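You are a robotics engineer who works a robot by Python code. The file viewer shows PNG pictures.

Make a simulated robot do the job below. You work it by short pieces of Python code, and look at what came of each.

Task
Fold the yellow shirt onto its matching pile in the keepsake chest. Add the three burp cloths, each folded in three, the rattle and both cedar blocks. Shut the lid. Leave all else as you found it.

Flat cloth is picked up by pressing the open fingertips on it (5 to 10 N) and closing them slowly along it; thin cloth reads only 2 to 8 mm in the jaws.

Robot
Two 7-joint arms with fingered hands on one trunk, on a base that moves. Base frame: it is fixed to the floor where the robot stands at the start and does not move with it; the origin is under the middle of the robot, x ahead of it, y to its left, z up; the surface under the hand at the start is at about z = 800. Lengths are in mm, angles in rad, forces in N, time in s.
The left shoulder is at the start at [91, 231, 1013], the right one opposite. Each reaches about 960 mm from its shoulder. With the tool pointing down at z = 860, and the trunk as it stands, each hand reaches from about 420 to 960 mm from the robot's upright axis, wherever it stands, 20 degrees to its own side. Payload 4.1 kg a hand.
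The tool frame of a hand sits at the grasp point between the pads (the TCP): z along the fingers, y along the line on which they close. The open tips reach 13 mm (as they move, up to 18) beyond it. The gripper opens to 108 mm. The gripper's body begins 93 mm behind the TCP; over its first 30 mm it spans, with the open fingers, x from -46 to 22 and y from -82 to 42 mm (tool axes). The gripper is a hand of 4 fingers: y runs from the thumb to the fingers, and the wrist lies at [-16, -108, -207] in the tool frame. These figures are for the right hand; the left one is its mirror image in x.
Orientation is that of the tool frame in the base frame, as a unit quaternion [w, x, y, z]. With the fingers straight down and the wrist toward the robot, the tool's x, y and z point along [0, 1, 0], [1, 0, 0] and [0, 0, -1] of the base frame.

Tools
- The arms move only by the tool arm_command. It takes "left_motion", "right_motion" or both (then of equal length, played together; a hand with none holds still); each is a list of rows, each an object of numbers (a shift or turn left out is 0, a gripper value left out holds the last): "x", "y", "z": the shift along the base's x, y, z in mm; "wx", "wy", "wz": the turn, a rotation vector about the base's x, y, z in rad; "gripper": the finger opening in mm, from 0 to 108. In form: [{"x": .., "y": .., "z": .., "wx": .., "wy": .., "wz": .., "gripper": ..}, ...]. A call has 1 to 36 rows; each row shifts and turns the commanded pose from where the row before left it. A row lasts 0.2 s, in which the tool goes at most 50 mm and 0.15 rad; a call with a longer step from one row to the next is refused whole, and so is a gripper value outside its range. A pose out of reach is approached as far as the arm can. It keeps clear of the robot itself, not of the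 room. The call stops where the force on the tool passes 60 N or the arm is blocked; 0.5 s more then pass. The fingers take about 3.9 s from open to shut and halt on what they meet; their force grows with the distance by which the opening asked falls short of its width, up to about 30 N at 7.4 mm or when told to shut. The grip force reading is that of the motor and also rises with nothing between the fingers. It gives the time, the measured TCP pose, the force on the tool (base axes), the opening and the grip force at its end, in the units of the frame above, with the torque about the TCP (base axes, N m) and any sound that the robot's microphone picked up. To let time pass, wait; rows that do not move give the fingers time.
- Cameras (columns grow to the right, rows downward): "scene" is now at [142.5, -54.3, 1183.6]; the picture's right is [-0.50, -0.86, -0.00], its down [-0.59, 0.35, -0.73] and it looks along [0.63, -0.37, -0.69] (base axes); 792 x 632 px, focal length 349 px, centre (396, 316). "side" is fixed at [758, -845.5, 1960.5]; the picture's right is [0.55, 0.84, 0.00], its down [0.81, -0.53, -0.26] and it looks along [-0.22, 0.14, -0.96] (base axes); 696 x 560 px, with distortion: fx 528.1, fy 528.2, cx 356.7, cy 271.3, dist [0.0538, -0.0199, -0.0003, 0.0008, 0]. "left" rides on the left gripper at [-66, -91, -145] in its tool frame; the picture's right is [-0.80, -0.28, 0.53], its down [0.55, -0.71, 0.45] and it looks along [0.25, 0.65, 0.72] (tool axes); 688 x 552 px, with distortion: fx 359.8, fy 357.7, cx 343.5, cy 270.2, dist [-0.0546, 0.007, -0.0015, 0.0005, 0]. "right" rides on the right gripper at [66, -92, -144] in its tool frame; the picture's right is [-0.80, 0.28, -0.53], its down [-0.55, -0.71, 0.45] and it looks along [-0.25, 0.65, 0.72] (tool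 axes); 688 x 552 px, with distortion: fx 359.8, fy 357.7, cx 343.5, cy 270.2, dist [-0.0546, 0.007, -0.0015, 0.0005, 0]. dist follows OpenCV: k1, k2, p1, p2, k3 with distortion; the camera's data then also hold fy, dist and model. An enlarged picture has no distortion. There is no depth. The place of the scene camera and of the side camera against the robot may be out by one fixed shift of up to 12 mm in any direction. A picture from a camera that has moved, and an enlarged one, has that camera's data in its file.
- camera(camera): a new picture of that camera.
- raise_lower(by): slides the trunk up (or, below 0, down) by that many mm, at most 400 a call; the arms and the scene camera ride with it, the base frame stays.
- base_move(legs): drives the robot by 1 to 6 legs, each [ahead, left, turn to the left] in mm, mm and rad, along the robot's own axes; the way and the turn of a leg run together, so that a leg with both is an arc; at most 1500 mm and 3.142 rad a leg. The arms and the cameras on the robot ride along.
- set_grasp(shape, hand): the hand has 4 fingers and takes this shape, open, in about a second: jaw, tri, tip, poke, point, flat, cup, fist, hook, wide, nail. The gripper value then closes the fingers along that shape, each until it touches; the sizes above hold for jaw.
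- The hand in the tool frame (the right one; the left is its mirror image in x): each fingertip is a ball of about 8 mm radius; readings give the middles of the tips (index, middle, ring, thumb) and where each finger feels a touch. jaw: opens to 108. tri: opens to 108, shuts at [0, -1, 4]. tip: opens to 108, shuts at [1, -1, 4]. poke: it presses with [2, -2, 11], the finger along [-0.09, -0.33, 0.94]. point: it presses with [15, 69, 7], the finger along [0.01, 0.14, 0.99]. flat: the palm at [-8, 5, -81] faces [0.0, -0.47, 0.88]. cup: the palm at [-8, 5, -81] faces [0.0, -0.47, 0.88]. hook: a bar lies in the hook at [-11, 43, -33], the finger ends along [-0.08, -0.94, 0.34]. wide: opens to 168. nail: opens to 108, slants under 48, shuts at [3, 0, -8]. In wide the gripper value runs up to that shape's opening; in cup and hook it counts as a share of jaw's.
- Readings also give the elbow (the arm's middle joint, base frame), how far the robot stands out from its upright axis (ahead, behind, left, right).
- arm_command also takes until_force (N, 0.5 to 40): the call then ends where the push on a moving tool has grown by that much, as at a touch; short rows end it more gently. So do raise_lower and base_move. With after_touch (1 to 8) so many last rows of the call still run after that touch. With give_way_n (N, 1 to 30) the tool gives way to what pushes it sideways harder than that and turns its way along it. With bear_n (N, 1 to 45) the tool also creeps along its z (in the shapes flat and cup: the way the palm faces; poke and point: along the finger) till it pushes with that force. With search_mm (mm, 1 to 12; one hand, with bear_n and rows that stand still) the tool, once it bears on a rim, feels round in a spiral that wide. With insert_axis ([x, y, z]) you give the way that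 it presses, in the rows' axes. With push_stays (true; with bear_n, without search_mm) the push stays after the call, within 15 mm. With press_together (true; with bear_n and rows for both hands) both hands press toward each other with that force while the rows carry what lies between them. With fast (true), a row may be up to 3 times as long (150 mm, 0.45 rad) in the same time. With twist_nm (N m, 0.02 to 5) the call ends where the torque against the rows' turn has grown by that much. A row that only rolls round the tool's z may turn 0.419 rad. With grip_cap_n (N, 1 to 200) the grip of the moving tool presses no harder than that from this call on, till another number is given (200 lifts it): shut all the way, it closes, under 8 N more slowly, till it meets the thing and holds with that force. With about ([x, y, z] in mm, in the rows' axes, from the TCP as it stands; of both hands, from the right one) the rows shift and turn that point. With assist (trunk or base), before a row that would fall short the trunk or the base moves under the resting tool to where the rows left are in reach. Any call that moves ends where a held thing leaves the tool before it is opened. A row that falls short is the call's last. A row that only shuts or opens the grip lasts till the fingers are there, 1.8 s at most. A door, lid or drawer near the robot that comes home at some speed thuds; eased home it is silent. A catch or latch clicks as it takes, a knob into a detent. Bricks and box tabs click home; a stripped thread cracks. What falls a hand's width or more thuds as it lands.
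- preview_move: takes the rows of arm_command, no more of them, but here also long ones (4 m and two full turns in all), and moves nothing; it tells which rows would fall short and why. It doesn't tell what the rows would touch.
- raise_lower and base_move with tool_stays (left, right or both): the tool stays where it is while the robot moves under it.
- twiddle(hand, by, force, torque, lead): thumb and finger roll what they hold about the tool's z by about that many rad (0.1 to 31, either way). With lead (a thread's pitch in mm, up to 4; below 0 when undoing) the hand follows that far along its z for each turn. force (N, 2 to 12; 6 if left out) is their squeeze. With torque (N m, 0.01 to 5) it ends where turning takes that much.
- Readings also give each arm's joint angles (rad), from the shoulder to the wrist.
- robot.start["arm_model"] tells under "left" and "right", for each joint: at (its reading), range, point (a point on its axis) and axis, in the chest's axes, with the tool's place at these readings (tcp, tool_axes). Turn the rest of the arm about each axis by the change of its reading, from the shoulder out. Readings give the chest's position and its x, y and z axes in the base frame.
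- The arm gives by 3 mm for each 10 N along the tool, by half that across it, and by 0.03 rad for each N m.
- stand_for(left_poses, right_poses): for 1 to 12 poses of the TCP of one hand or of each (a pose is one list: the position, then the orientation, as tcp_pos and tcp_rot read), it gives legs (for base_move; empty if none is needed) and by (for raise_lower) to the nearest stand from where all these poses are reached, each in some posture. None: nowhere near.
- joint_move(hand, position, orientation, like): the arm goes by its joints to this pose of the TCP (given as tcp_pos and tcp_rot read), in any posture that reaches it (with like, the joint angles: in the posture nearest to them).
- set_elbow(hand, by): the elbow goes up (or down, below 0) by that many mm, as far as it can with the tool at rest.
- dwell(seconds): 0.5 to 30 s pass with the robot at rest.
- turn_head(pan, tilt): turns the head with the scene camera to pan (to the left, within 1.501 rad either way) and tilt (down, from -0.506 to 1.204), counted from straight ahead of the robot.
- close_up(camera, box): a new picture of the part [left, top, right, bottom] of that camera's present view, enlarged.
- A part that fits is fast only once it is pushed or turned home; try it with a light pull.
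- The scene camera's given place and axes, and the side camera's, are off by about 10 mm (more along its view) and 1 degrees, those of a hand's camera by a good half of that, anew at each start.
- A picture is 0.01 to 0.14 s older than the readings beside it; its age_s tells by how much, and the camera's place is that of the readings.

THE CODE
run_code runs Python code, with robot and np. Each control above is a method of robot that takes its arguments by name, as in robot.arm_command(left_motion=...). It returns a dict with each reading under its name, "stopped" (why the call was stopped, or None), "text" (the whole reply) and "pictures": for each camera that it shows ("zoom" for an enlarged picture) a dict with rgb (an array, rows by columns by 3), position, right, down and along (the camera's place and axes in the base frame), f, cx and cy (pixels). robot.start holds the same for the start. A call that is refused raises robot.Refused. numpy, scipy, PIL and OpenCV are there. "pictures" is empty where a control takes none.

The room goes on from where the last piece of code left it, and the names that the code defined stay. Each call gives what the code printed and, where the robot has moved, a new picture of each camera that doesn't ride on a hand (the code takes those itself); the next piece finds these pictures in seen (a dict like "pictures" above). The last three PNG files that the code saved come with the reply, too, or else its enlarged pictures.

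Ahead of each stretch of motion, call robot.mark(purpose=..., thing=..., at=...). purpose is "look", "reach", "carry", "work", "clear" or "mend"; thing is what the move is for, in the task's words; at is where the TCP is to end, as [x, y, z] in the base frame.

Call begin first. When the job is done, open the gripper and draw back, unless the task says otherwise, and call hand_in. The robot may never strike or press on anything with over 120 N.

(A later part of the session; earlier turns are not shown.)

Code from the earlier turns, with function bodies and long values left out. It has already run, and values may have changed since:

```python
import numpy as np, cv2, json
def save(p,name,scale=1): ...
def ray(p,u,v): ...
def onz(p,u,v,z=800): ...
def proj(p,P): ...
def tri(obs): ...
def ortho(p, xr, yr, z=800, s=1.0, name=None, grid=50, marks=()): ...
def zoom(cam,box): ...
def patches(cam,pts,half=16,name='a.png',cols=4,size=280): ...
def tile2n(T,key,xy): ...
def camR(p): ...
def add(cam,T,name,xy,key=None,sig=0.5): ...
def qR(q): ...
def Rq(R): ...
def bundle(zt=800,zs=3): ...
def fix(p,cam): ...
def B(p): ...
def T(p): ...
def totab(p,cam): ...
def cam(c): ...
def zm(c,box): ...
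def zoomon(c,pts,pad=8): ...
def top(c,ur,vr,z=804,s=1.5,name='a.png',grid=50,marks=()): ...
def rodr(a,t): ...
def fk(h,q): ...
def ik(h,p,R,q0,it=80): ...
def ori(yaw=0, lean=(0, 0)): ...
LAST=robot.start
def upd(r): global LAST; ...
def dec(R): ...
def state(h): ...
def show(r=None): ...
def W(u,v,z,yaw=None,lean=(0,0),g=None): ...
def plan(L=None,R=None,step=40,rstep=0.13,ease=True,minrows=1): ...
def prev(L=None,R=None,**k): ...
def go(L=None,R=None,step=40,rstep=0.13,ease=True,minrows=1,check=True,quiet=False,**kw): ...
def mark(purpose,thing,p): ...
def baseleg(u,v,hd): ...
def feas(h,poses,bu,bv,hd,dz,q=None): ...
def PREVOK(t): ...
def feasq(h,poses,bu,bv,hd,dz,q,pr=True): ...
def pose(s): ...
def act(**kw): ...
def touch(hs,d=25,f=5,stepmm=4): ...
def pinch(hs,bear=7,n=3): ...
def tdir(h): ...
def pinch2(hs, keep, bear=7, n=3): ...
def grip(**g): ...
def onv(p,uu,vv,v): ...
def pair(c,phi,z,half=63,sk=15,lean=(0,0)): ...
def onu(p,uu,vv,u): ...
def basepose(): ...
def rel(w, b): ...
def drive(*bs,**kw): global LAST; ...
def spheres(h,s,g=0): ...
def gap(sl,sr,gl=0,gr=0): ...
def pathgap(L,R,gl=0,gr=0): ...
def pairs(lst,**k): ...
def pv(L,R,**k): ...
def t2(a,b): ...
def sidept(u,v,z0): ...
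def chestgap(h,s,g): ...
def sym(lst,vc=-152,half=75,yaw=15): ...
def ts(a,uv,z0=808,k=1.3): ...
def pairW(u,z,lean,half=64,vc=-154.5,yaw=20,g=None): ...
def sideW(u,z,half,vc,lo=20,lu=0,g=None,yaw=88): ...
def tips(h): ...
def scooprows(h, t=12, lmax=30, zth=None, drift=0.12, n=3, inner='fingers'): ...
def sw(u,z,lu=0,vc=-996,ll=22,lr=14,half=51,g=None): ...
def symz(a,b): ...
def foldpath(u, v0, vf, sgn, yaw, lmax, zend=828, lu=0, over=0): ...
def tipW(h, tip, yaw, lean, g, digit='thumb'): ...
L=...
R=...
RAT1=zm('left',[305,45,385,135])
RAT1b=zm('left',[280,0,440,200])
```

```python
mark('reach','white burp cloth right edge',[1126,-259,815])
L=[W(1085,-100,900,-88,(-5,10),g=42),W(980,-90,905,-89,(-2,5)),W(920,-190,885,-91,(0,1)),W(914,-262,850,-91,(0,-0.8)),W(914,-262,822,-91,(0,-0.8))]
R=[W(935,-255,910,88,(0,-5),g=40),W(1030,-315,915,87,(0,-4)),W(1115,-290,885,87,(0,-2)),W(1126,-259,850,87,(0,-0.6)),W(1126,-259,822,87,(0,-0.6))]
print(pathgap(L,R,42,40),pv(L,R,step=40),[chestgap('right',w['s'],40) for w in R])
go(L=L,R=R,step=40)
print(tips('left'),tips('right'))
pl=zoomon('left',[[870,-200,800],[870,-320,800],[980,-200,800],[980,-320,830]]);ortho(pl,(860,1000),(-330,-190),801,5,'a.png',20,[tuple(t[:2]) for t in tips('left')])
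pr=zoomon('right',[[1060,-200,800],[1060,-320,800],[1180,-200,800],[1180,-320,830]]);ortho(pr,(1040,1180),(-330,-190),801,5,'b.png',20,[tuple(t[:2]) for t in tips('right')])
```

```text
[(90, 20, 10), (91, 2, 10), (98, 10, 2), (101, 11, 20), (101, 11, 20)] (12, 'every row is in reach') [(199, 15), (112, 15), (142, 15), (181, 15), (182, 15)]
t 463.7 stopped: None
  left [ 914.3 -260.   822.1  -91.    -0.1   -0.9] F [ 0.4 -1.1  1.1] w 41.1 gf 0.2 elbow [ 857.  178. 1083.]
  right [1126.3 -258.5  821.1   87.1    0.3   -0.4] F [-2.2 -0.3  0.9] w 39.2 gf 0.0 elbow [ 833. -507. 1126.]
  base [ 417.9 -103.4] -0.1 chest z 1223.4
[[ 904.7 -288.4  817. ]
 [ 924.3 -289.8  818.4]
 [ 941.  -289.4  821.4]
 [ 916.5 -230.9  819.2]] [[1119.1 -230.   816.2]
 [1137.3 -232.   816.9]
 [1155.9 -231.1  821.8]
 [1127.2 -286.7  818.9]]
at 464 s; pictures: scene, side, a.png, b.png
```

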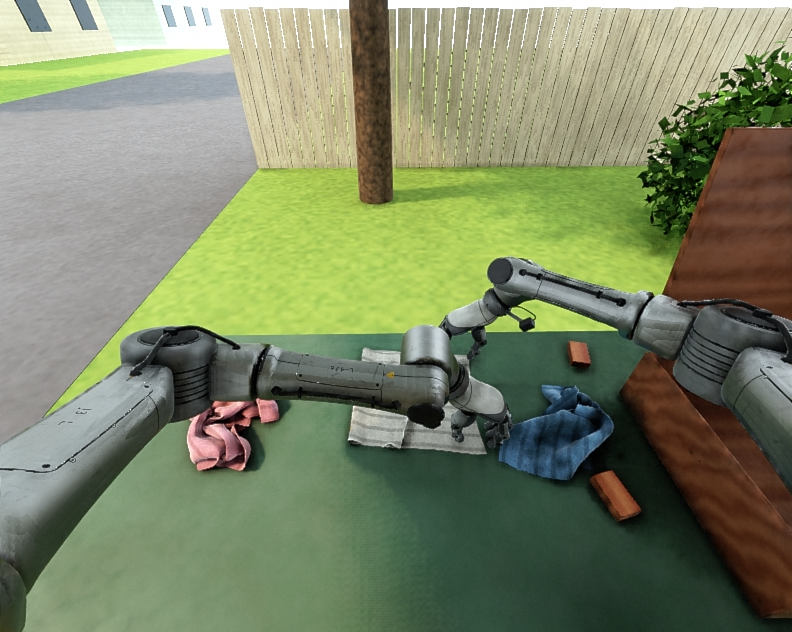

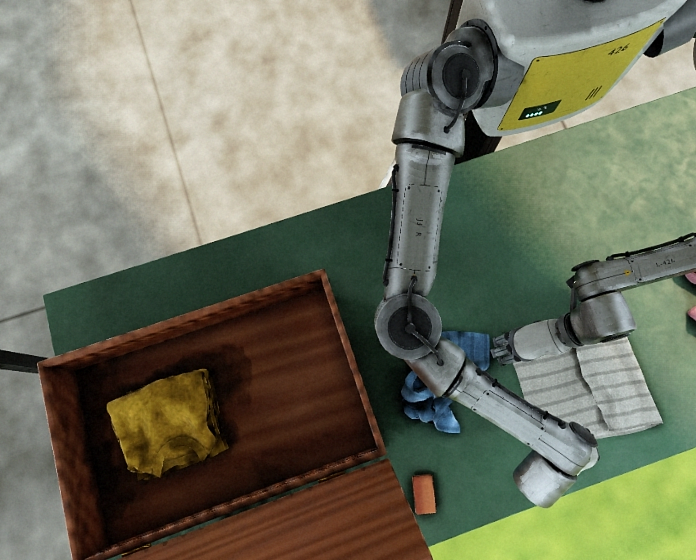

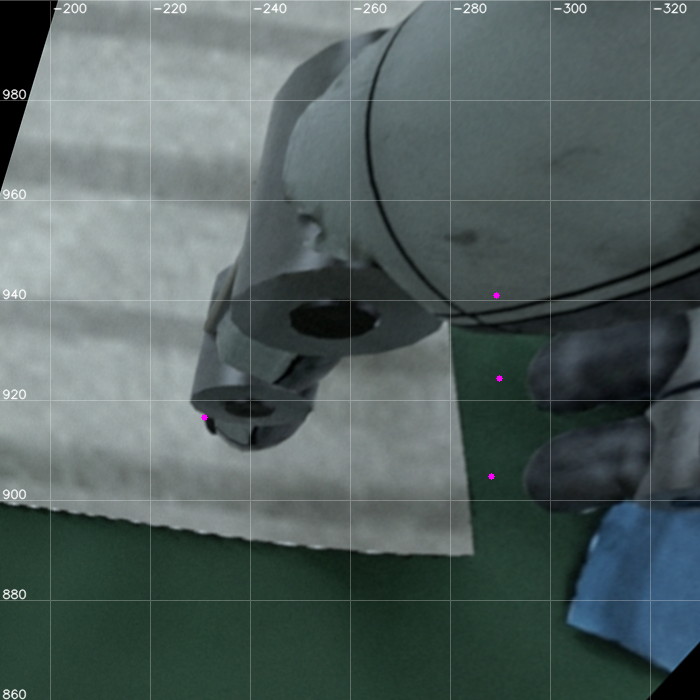

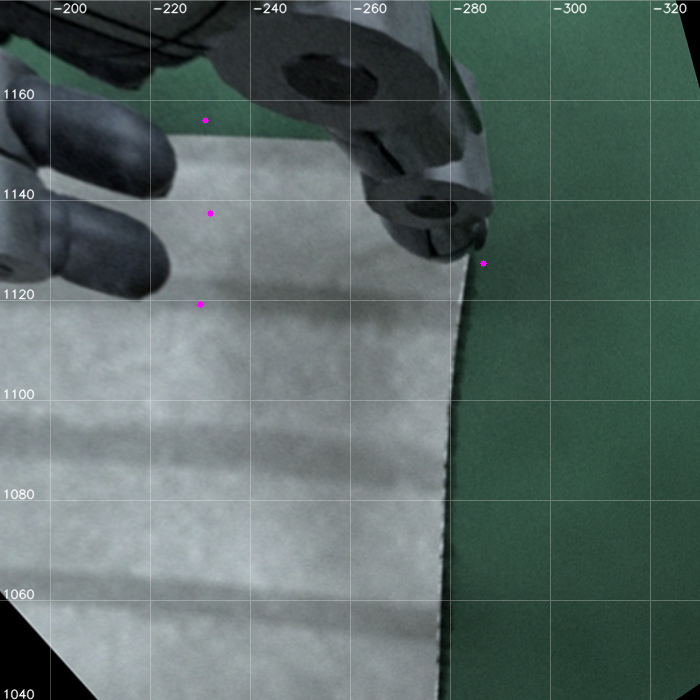

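```python
go(L=[W(912,-263,819,-91,(0,-0.8))],R=[W(1127,-250,819,87,(0,-0.9))],step=8,quiet=True)
touch(['left','right'],d=12,stepmm=3)
print(tips('left'),tips('right'))
pinch2(['left','right'],{'left':-0.7,'right':0.5},bear=8)
sl,sr=state('left'),state('right')
mark('work','white burp cloth second fold',[1132,-75,828])
L=[W(sl[0]+3,sl[1]+8,842,-91,(0,2))];R=[W(sr[0],sr[1]+6,840,87,(-1,2))]
go(L=L,R=R,step=14)
print(LAST['left_fingertips'],LAST['right_fingertips'])
save(cam('left'),'a.png',1.1);save(cam('right'),'b.png',1.1)
```

```text
t 466.5 stopped: stopped in row 4 (left hand): the force on the tool changed by as much as was asked; the commanded pose now lies on the row's line, as far along as the tool got
  left [ 912.7 -263.9  813.7  -91.     0.    -0.3] F [ 0.7 -1.6  2.1] w 41.3 gf 0.1 elbow [ 853.  175. 1076.]
  right [1126.6 -250.4  814.1   87.1   -0.1   -0.8] F [-1.6 -0.4  2.6] w 39.5 gf 0.1 elbow [ 834. -503. 1120.]
  base [ 417.9 -103.3] -0.1 chest z 1223.2
  ! left_touch: [[-12.7, 30.3, 13.7], -, -, -]
[[ 903.  -292.4  808.9]
 [ 922.6 -293.8  810.3]
 [ 939.3 -293.3  813.2]
 [ 914.9 -234.9  810.5]] [[1119.5 -221.9  809.4]
 [1137.7 -223.9  810.2]
 [1156.2 -223.1  815.2]
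 [1127.6 -278.7  811.7]]
t 469.4 stopped: None
  left [ 912.7 -250.4  814.6  -91.    -0.1   -0.2] F [ 1.6 -1.2  8.1] w 0.0 gf 29.7 elbow [ 852.  188. 1077.]
  right [1127.3 -239.7  813.2   87.2   -0.3   -0.8] F [-1.3 -0.5  6.7] w 0.0 gf 29.6 elbow [ 837. -495. 1118.]
  base [ 417.9 -103.3] -0.1 chest z 1223.4
left [[-10.4, 1.8, 3.7], [9.2, 2.3, 4.4], [27.0, -0.2, 1.6], [-0.8, -8.6, 4.2]] None
right [[9.2, 0.7, 3.7], [-12.3, -3.4, 3.0], [-28.6, -0.4, 1.3], [1.4, -10.1, 1.8]] None
t 470.9 stopped: None
  left [ 915.9 -241.5  838.5  -91.1    0.1    1.5] F [-0.3 -1.4 -0.1] w 0.0 gf 29.8 elbow [ 854.  205. 1088.]
  right [1127.1 -233.7  837.6   87.2   -0.6    1.7] F [-1.5 -0.5 -1.5] w 0.0 gf 30.2 elbow [ 840. -500. 1135.]
  base [ 417.9 -103.3] -0.1 chest z 1223.4
[[-10.5, 3.9, 4.6], [9.2, 2.3, 4.4], [27.0, -0.2, 1.6], [-1.3, -6.0, 2.9]] [[9.2, 0.7, 3.7], [-8.8, -1.9, 3.8], [-28.6, -0.4, 1.3], [1.4, -10.1, 1.8]]
at 472 s; pictures: scene, side, a.png, b.png
```

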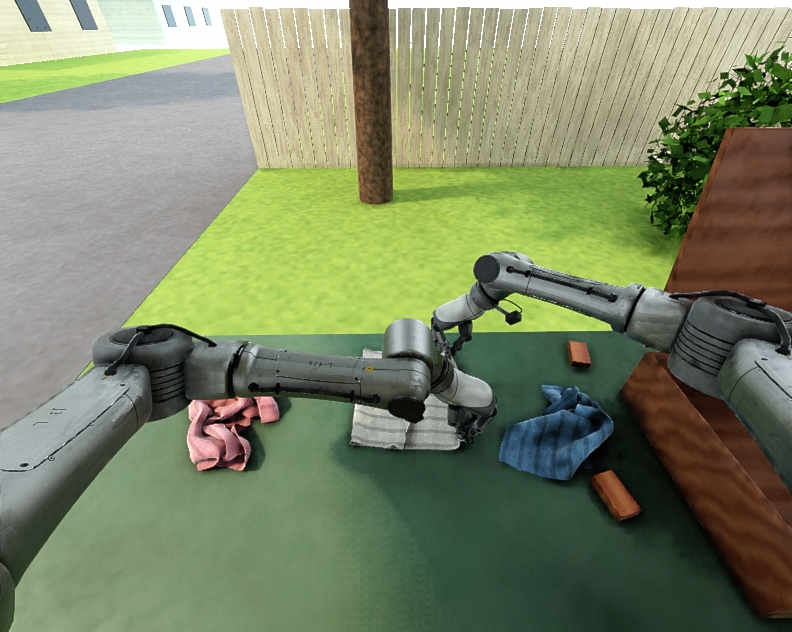

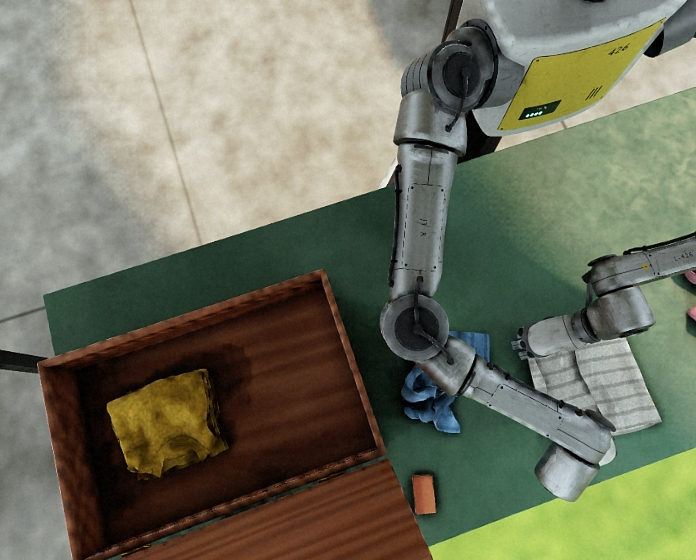

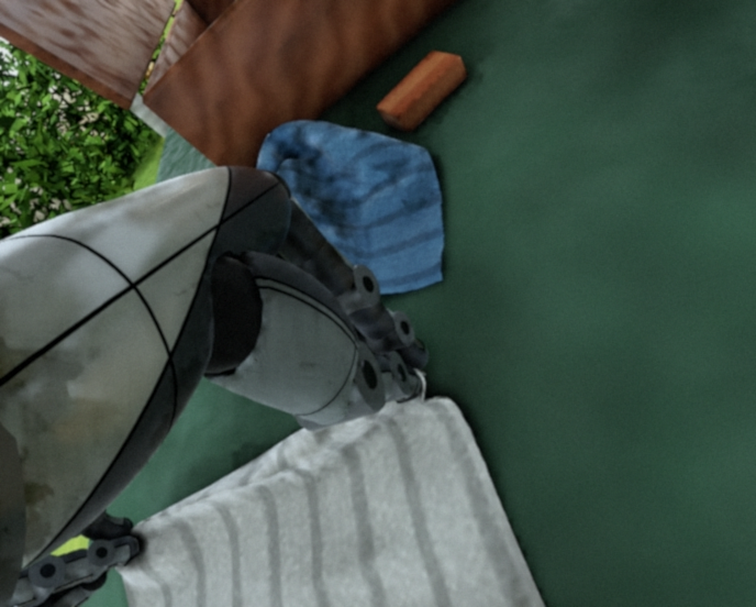

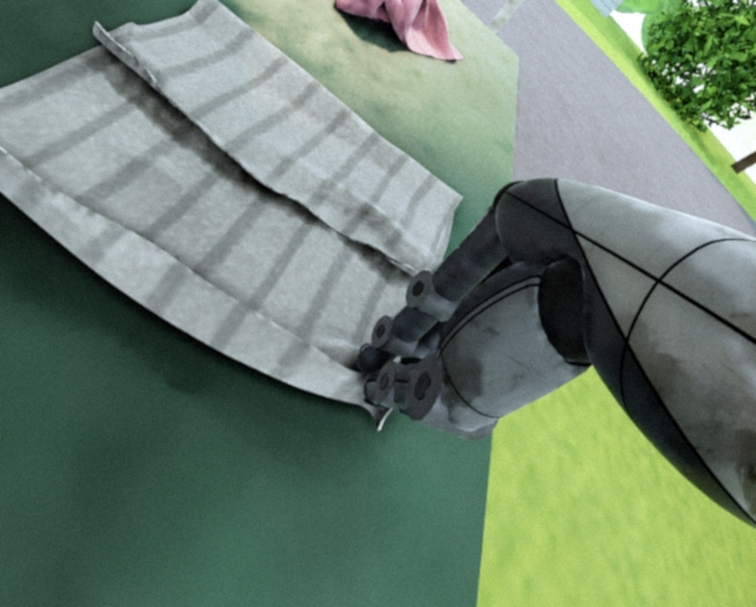

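```python
L=[W(918,-222,872,-91,(0,6)),W(921,-170,903,-91,(0,15)),W(924,-110,893,-91,(0,24)),W(927,-60,836,-91,(0,32))]
R=[W(1128,-218,862,87,(-3,7)),W(1131,-178,885,87,(-5,17)),W(1133,-130,877,87,(-8,29)),W(1136,-90,834,87,(-10,38))]
print(pathgap(L,R),pv(L,R,step=24))
go(L=L,R=R,step=24)
print(LAST['left_fingertips'],LAST['right_fingertips'])
Zd=top('side',(860,1220),(-250,50),805,2.4,'a.png')
Zs=top('scene',(860,1220),(-250,50),805,2.4,'b.png')
save(cam('right'),'c.png',1.2)
```

```text
[(87, 11, 20), (81, 11, 20), (72, 11, 20), (72, 11, 20)] (11, 'every row is in reach')
t 478.6 stopped: None
  left [926.7 -59.6 835.9 -90.9  -0.1  32.3] F [ 0.2 -1.5  0.9] w 0.0 gf 29.9 elbow [ 723.  391. 1049.]
  right [1136.2  -89.9  833.8   86.9  -10.4   38.2] F [0.3 0.8 0.6] w 0.0 gf 29.9 elbow [ 882. -295. 1166.]
  base [ 417.9 -103.3] -0.1 chest z 1223.1
[[-12.0, 4.1, 5.0], [10.0, -4.0, 2.1], [27.2, -1.1, 0.2], [-1.1, 0.0, 2.3]] [[11.0, 2.1, 3.8], [-9.0, -0.9, 4.3], [-28.6, -0.4, 1.3], [1.2, -10.4, 2.1]]
at 480 s; pictures: scene, side, a.png, b.png, c.png
```

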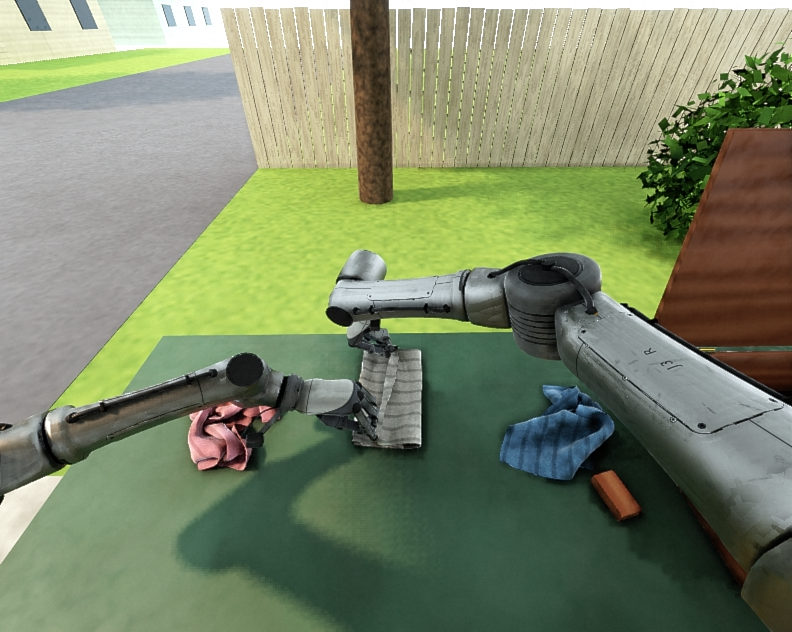

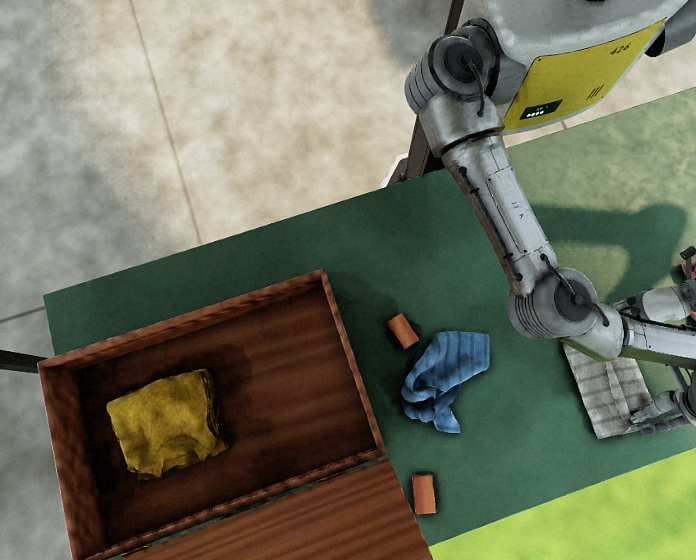

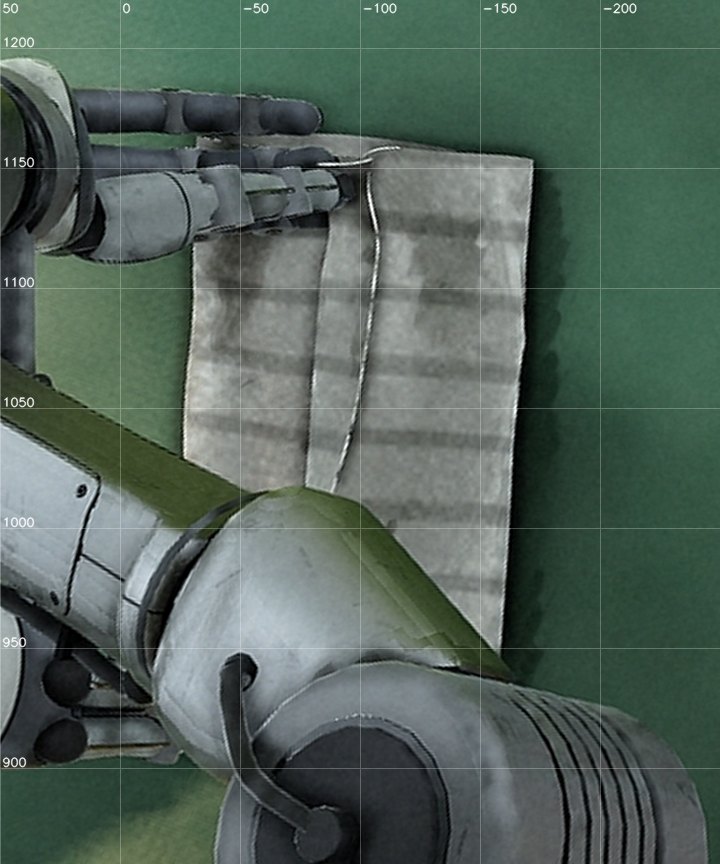

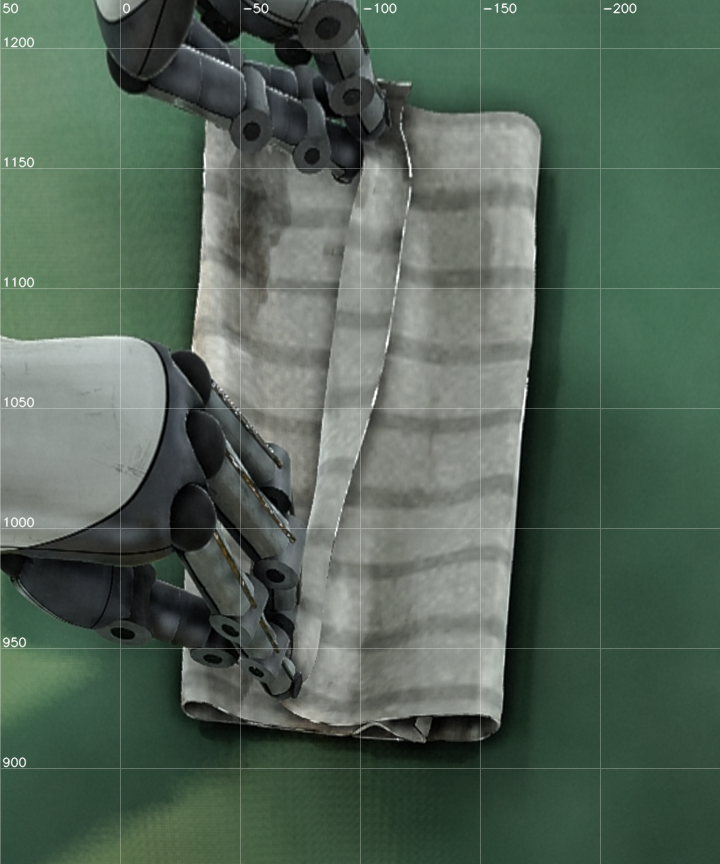

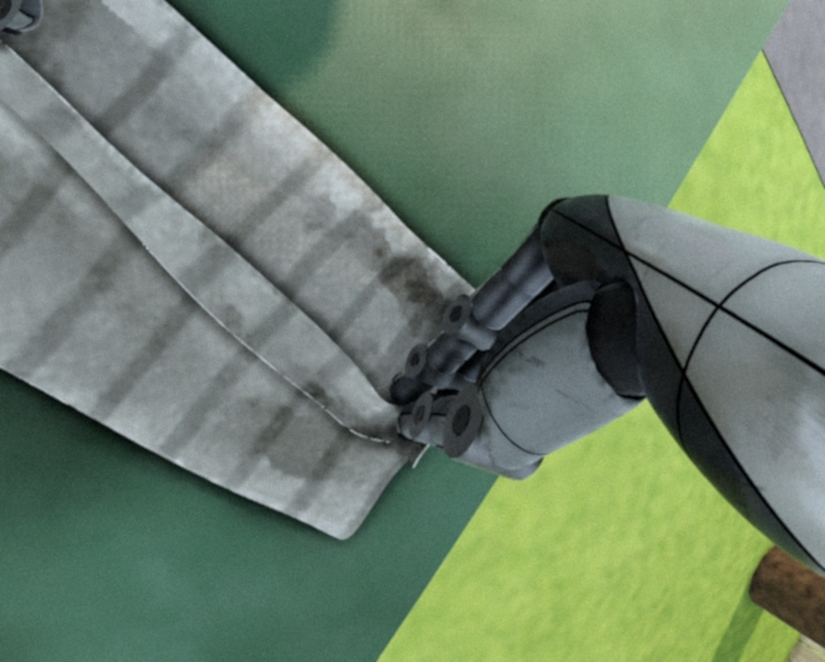

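```python
go(L=[W(927,-51,830,-91,(0,30))],R=[W(1136,-80,828,87,(-10,34))],step=10,quiet=True)
mark('clear','white burp cloth',[1140,-30,860])
L=[W(927,-53,833,-91,(0,18),g=34),tipW('left',(927,-80,823),-91,(0,0),34,'fingers'),tipW('left',(928,-62,820),-91,(0,-6),34,'fingers'),tipW('left',(929,-28,821),-91,(0,-6),34,'fingers'),tipW('left',(925,-20,860),-80,(0,-3),34,'fingers')]
R=[W(1136,-83,836,87,(-8,18),g=44),tipW('right',(1135,-119,824),87,(-6,-3),44),tipW('right',(1135,-92,820),87,(-6,-10),44),tipW('right',(1137,-42,821),87,(-6,-10),44),tipW('right',(1140,-38,860),76,(-5,-6),44)]
print([w['s'].round() for w in R]);print(pathgap(L,R,34,44),pv(L,R,step=18))
go(L=L,R=R,step=18)
Zd=top('side',(860,1220),(-250,50),805,2.4,'a.png')
Zs=top('scene',(860,1220),(-250,50),805,2.4,'b.png')
save(cam('right'),'c.png',1.2)
```

```text
[array([1136.,  -83.,  836.,   87.,   -8.,   18.]), array([1136.,  -89.,  829.,   87.,   -6.,   -3.]), array([1136.,  -63.,  829.,   87.,   -6.,  -10.]), array([1138.,  -13.,  830.,   87.,   -6.,  -10.]), array([1147.,   -9.,  867.,   76.,   -5.,   -6.])]
[(76, 11, 20), (93, 11, 20), (105, 11, 20), (95, 11, 20), (90, 11, 20)] (13, 'every row is in reach')
t 488.2 stopped: None
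  left [920.9   4.3 864.7 -80.1   0.3  -3.2] F [ 0.3 -0.7  0. ] w 33.8 gf 0.0 elbow [ 769.  402. 1159.]
  right [1147.1   -9.   866.2   76.3   -5.    -6. ] F [-1.   0.5 -1.7] w 45.4 gf 0.0 elbow [ 873. -376. 1130.]
  base [ 417.9 -103.3] -0.1 chest z 1223.9
at 488 s; pictures: scene, side, a.png, b.png, c.png
```

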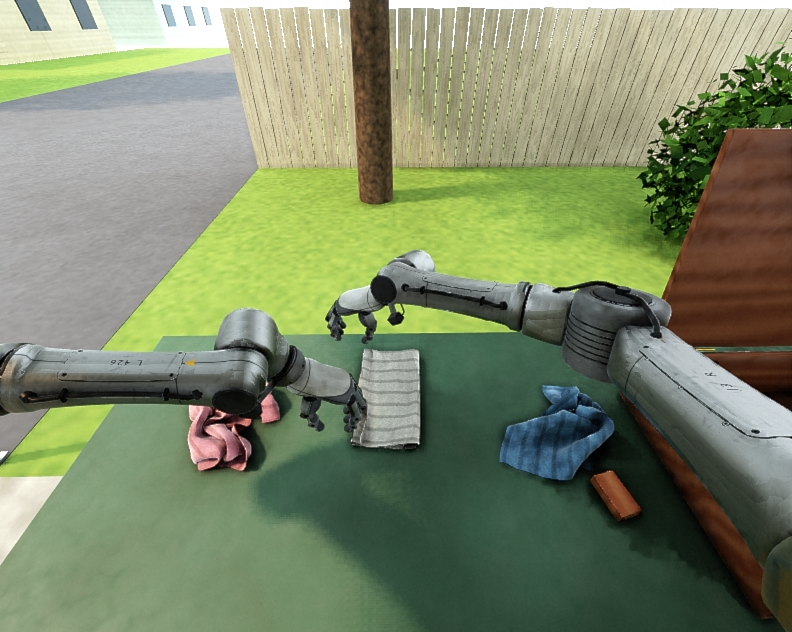

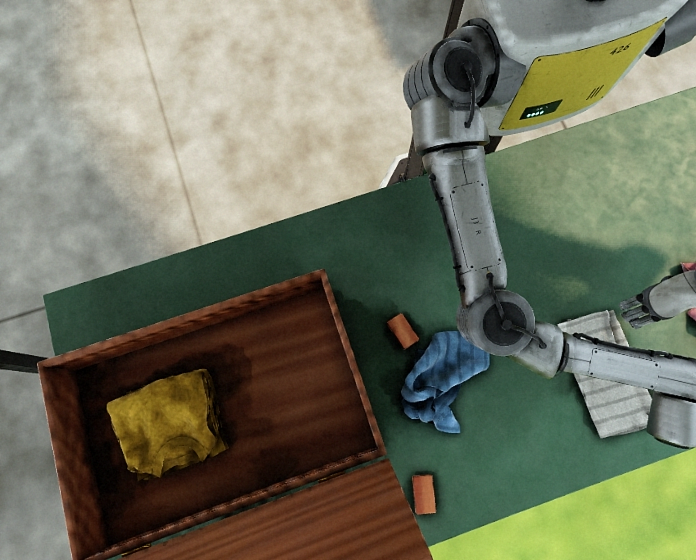

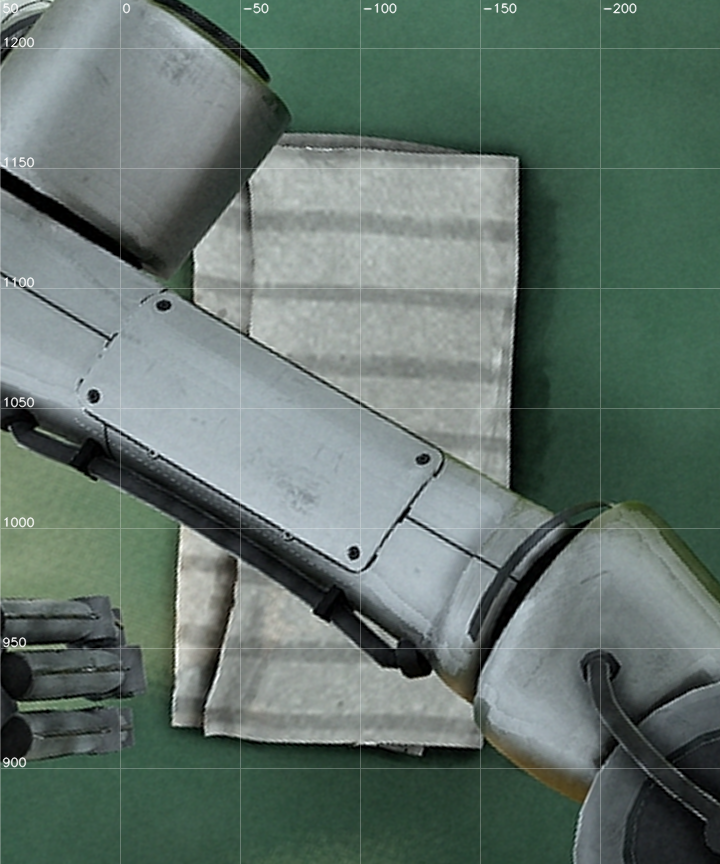

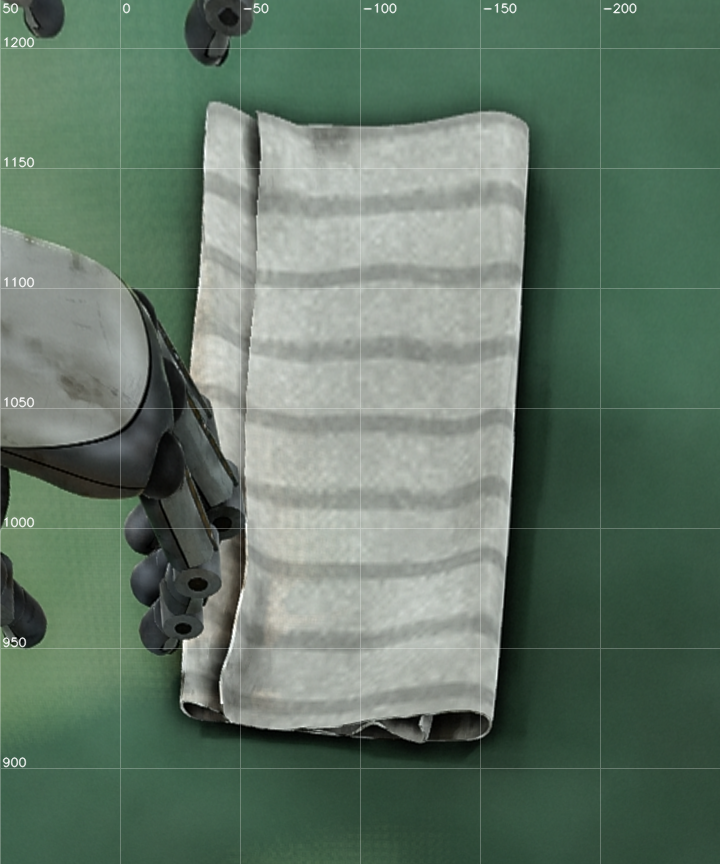

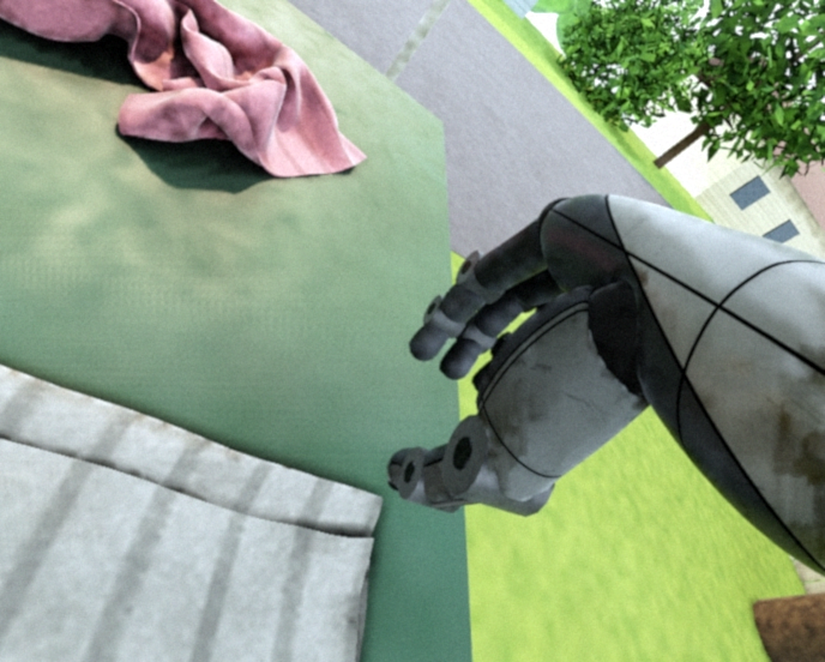

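```python
mark('reach','folded white burp cloth',[928,-88,816])
def lv(yaw,a): return tuple(a*np.array([np.cos(np.radians(yaw)),np.sin(np.radians(yaw))]))
aL=tipW('left',(899,-86,818),-9,lv(-9,-4.5),42);aR=tipW('right',(1173,-97,818),4,lv(4,3.5),42,'fingers')
def up(w,dz,du=0,dv=0):
    s=w['s'].copy();s[:3]+=[du,dv,dz];return dict(s=s,g=w['g'])
L=[W(918,-40,872,-45,(-2,0),g=42),up(aL,22),aL];R=[W(1146,-55,872,40,(0,-2),g=42),up(aR,22),aR]
print(aL,aR,pathgap(L,R,42,42),pv(L,R,step=30))
go(L=L,R=R,step=30)
print(tips('left'),tips('right'))
pl=zoomon('left',[[870,-20,800],[870,-160,800],[990,-20,800],[990,-160,830]]);ortho(pl,(860,1000),(-160,-20),803,5,'a.png',20,[tuple(t[:2]) for t in tips('left')])
pr=zoomon('right',[[1080,-30,800],[1080,-170,800],[1200,-30,800],[1200,-170,830]]);ortho(pr,(1070,1210),(-170,-30),803,5,'b.png',20,[tuple(t[:2]) for t in tips('right')])
```

```text
{'s': array([927.28343922, -90.47965669, 823.76452444,  -9.        ,  -4.44459753,   0.70395509]), 'g': 42} {'s': array([1144.33775102,  -99.00425969,  823.26387944,    4.        ,    3.49147418,    0.24414766]), 'g': 42} [(61, 11, 20), (60, 11, 20), (79, 12, 15)] (14, 'every row is in reach')
t 491.4 stopped: None
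  left [926.6 -91.  823.2  -9.   -4.2   0.4] F [-0.3 -0.5  0.1] w 40.3 gf 0.1 elbow [738. 268. 958.]
  right [1144.1  -99.8  823.9    3.9    3.8    0.4] F [-1.9 -0.6  0.4] w 43.7 gf 0.0 elbow [ 850. -399. 1077.]
  base [ 417.9 -103.3] -0.1 chest z 1223.7
[[ 953.3 -103.9  820.6]
 [ 955.   -85.2  821.2]
 [ 958.9  -68.7  825.9]
 [ 898.6  -84.   818.6]] [[1171.8  -88.8  818.4]
 [1173.4 -107.7  818. ]
 [1176.2 -126.5  822.1]
 [1115.7 -104.8  822.4]]
at 491 s; pictures: scene, side, a.png, b.png
```

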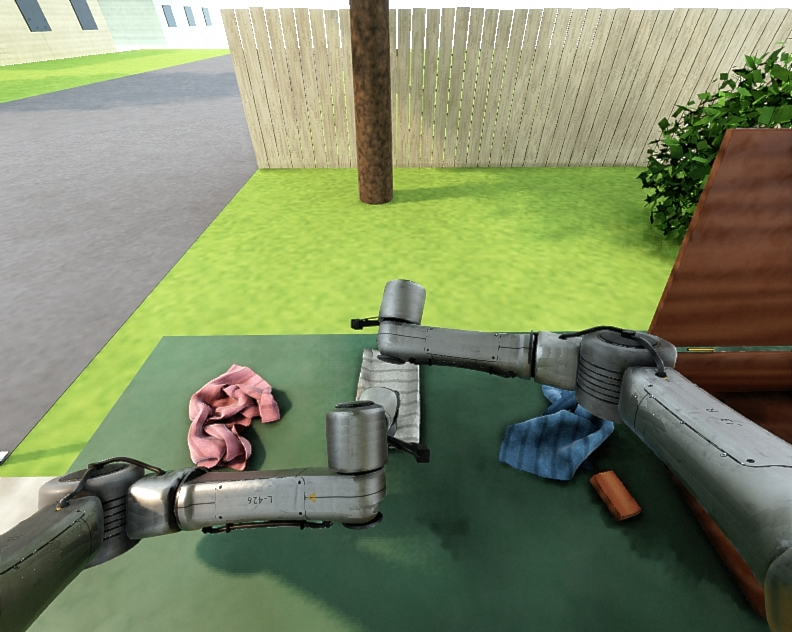

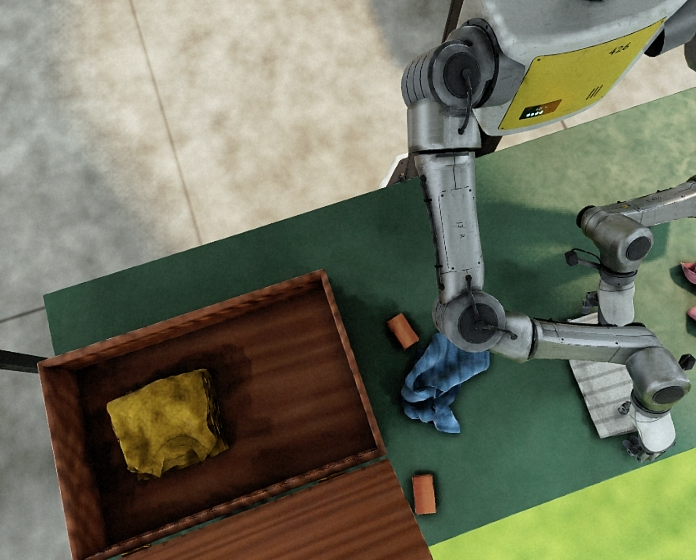

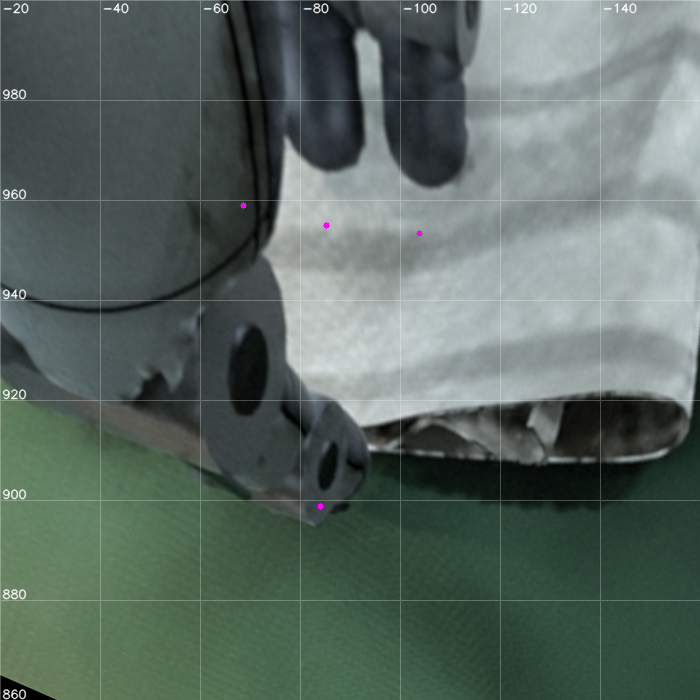

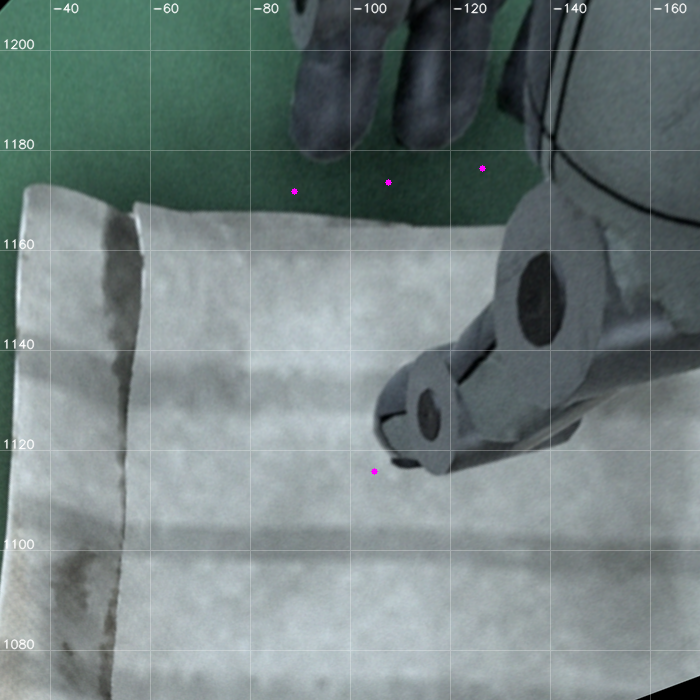

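```python
go(L=[up(aL,-3)],R=[up(aR,-4,2,2)],step=8,quiet=True)
touch(['left','right'],d=12,stepmm=3)
print(tips('left'),tips('right'))
def padrows(*rs):
    n=max(map(len,rs))
    for r_ in rs:
        while len(r_)<n: r_.append({'z':0.0})
rl,Sl=scooprows('left',t=4.2,lmax=10,zth=809.8);rr,Sr=scooprows('right',t=3.5,lmax=9,zth=809.3,inner='thumb');padrows(rl,rr)
print(Sl[-1].round(1),Sr[-1].round(1),PREVOK(robot.preview_move(left_motion=rl,right_motion=rr)['text']))
r=act(left_motion=rl,right_motion=rr,bear_n=8,grip_cap_n=20);show(r)
print(LAST['left_fingertips'],LAST['right_fingertips'])
sl,sr=state('left'),state('right')
mark('carry','folded white burp cloth',[775,-790,830])
go(L=[W(sl[0]-4,sl[1],858,sl[3],tuple(sl[4:]))],R=[W(sr[0]-3,sr[1],858,sr[3],tuple(sr[4:]))],step=14)
print(LAST['left_fingertips'],LAST['right_fingertips'])
save(cam('left'),'a.png',1.1);save(cam('right'),'b.png',1.1)
Zd=top('side',(860,1220),(-250,50),830,2.4,'c.png')
```

```text
t 493.4 stopped: stopped in row 4 (left hand): the force on the tool changed by as much as was asked; the commanded pose now lies on the row's line, as far along as the tool got
  left [927.1 -90.3 815.7  -9.1  -4.6   0.9] F [ 0.1 -0.7  1.1] w 41.9 gf 0.0 elbow [733. 271. 955.]
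  right [1146.3  -96.7  814.8    3.9    3.1    0.4] F [-0.8 -1.   2.9] w 43.8 gf 0.0 elbow [ 849. -394. 1071.]
  base [ 417.9 -103.3] -0.1 chest z 1223.6
  ! right_touch: [[13.1, 29.7, 12.9], -, -, -]
[[ 953.7 -103.3  813.4]
 [ 955.5  -84.5  813.9]
 [ 959.3  -68.   818.4]
 [ 899.1  -83.2  810.8]] [[1174.3  -86.4  809. ]
 [1175.6 -104.5  809.2]
 [1178.4 -123.4  813.4]
 [1117.9 -101.6  813. ]]
[941.  -92.5 815.   -9.1  -9.8   1.7] [1131.5  -97.7  814.3    3.9    9.     0.8] True
t 496.3 stopped: None
  left [940.6 -92.6 815.5  -9.2 -10.1   1.5] F [-1.   0.5  5.4] w 0.0 gf 20.6 elbow [729. 272. 952.]
  right [1131.   -98.1  814.2    3.8    9.1    0.7] F [-2.  -0.8  8.7] w 0.0 gf 20.4 elbow [ 851. -391. 1076.]
  base [ 417.9 -103.3] -0.1 chest z 1223.7
[[-6.6, 0.9, 4.0], [8.0, 2.9, 5.3], [27.1, 0.0, 0.6], [-1.4, -6.9, 4.3]] [[7.0, 3.1, 3.5], [-9.4, -1.9, 3.2], [-28.3, 0.6, 0.5], [1.1, -6.1, 3.5]]
t 498.0 stopped: None
  left [937.1 -92.4 855.1  -9.2 -10.    1.5] F [ 1.6 -0.4  0.3] w 0.0 gf 20.4 elbow [741. 270. 962.]
  right [1128.2  -98.2  854.2    3.7    9.2    0.7] F [-0.4  0.2 -1.9] w 0.0 gf 8.8 elbow [ 857. -401. 1093.]
  base [ 417.9 -103.3] -0.1 chest z 1224.4
[[-6.7, 1.2, 4.4], [8.0, 2.9, 5.3], [27.1, 0.0, 0.6], [-1.4, -6.9, 4.3]] [[8.9, 4.3, 4.1], [-9.9, 1.7, 3.3], [-28.1, 4.5, 0.5], [1.1, -6.1, 3.5]]
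at 499 s; pictures: scene, side, a.png, b.png, c.png
```

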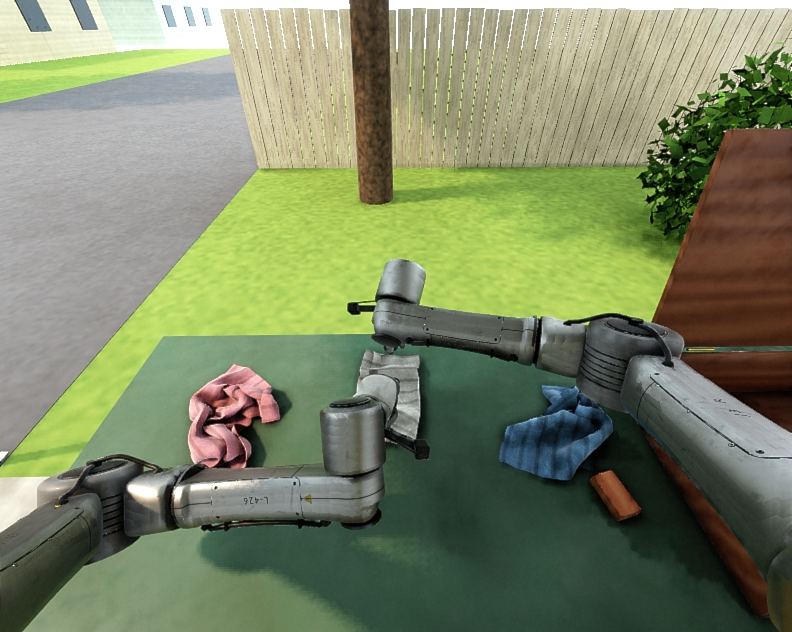

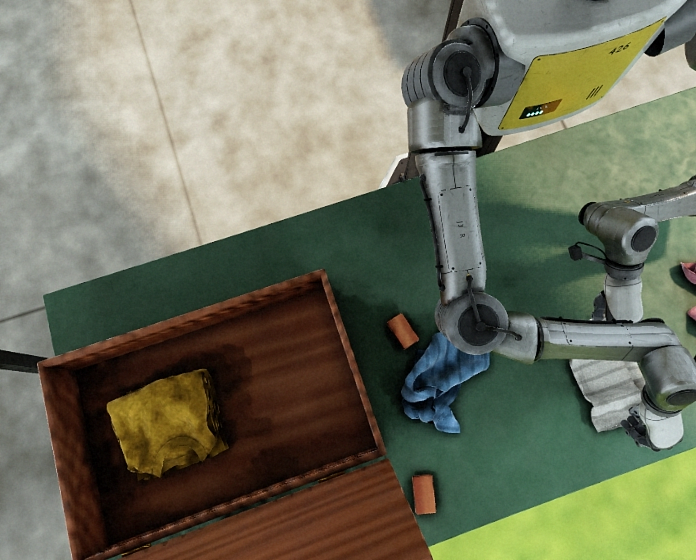

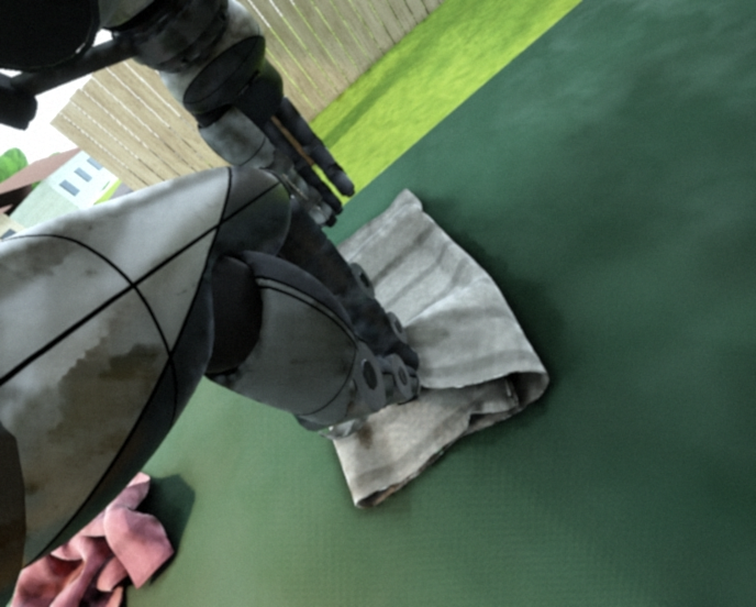

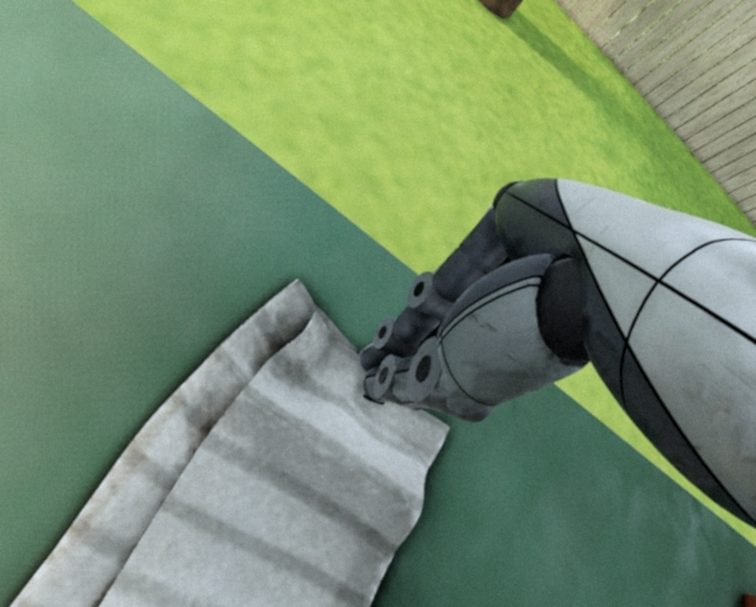

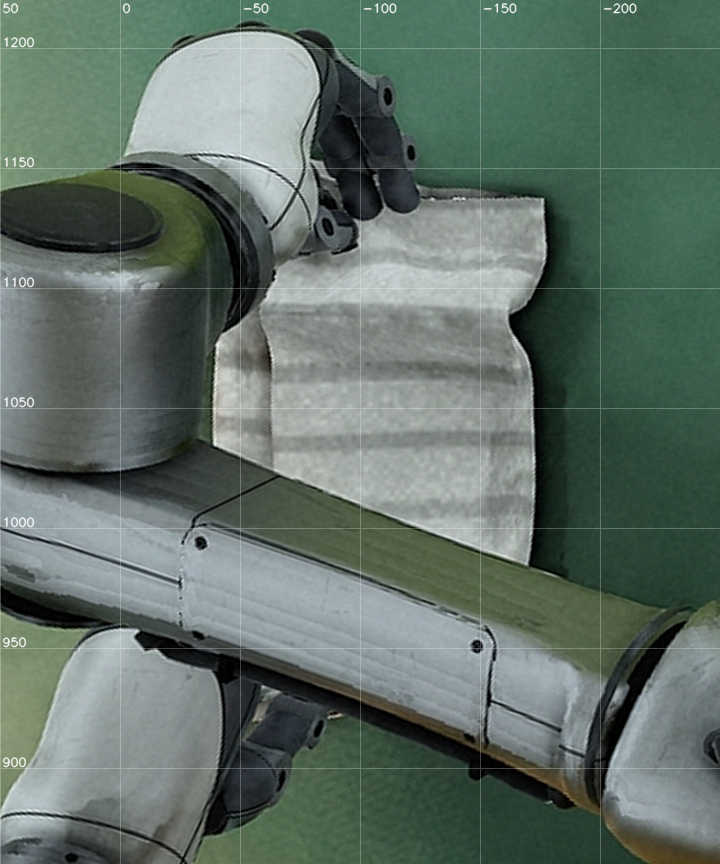

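```python
pl=zoomon('left',[[880,0,800],[880,-180,800],[1100,0,800],[1100,-180,830]]);save(pl,'a.png',1.3);ortho(pl,(860,1060),(-190,10),801,4,'b.png',20)
pr=zoomon('right',[[1000,-10,800],[1000,-180,800],[1180,-10,800],[1180,-180,830]]);save(pr,'c.png',1.3)
```

```text
at 503 s; pictures: a.png, b.png, c.png
```

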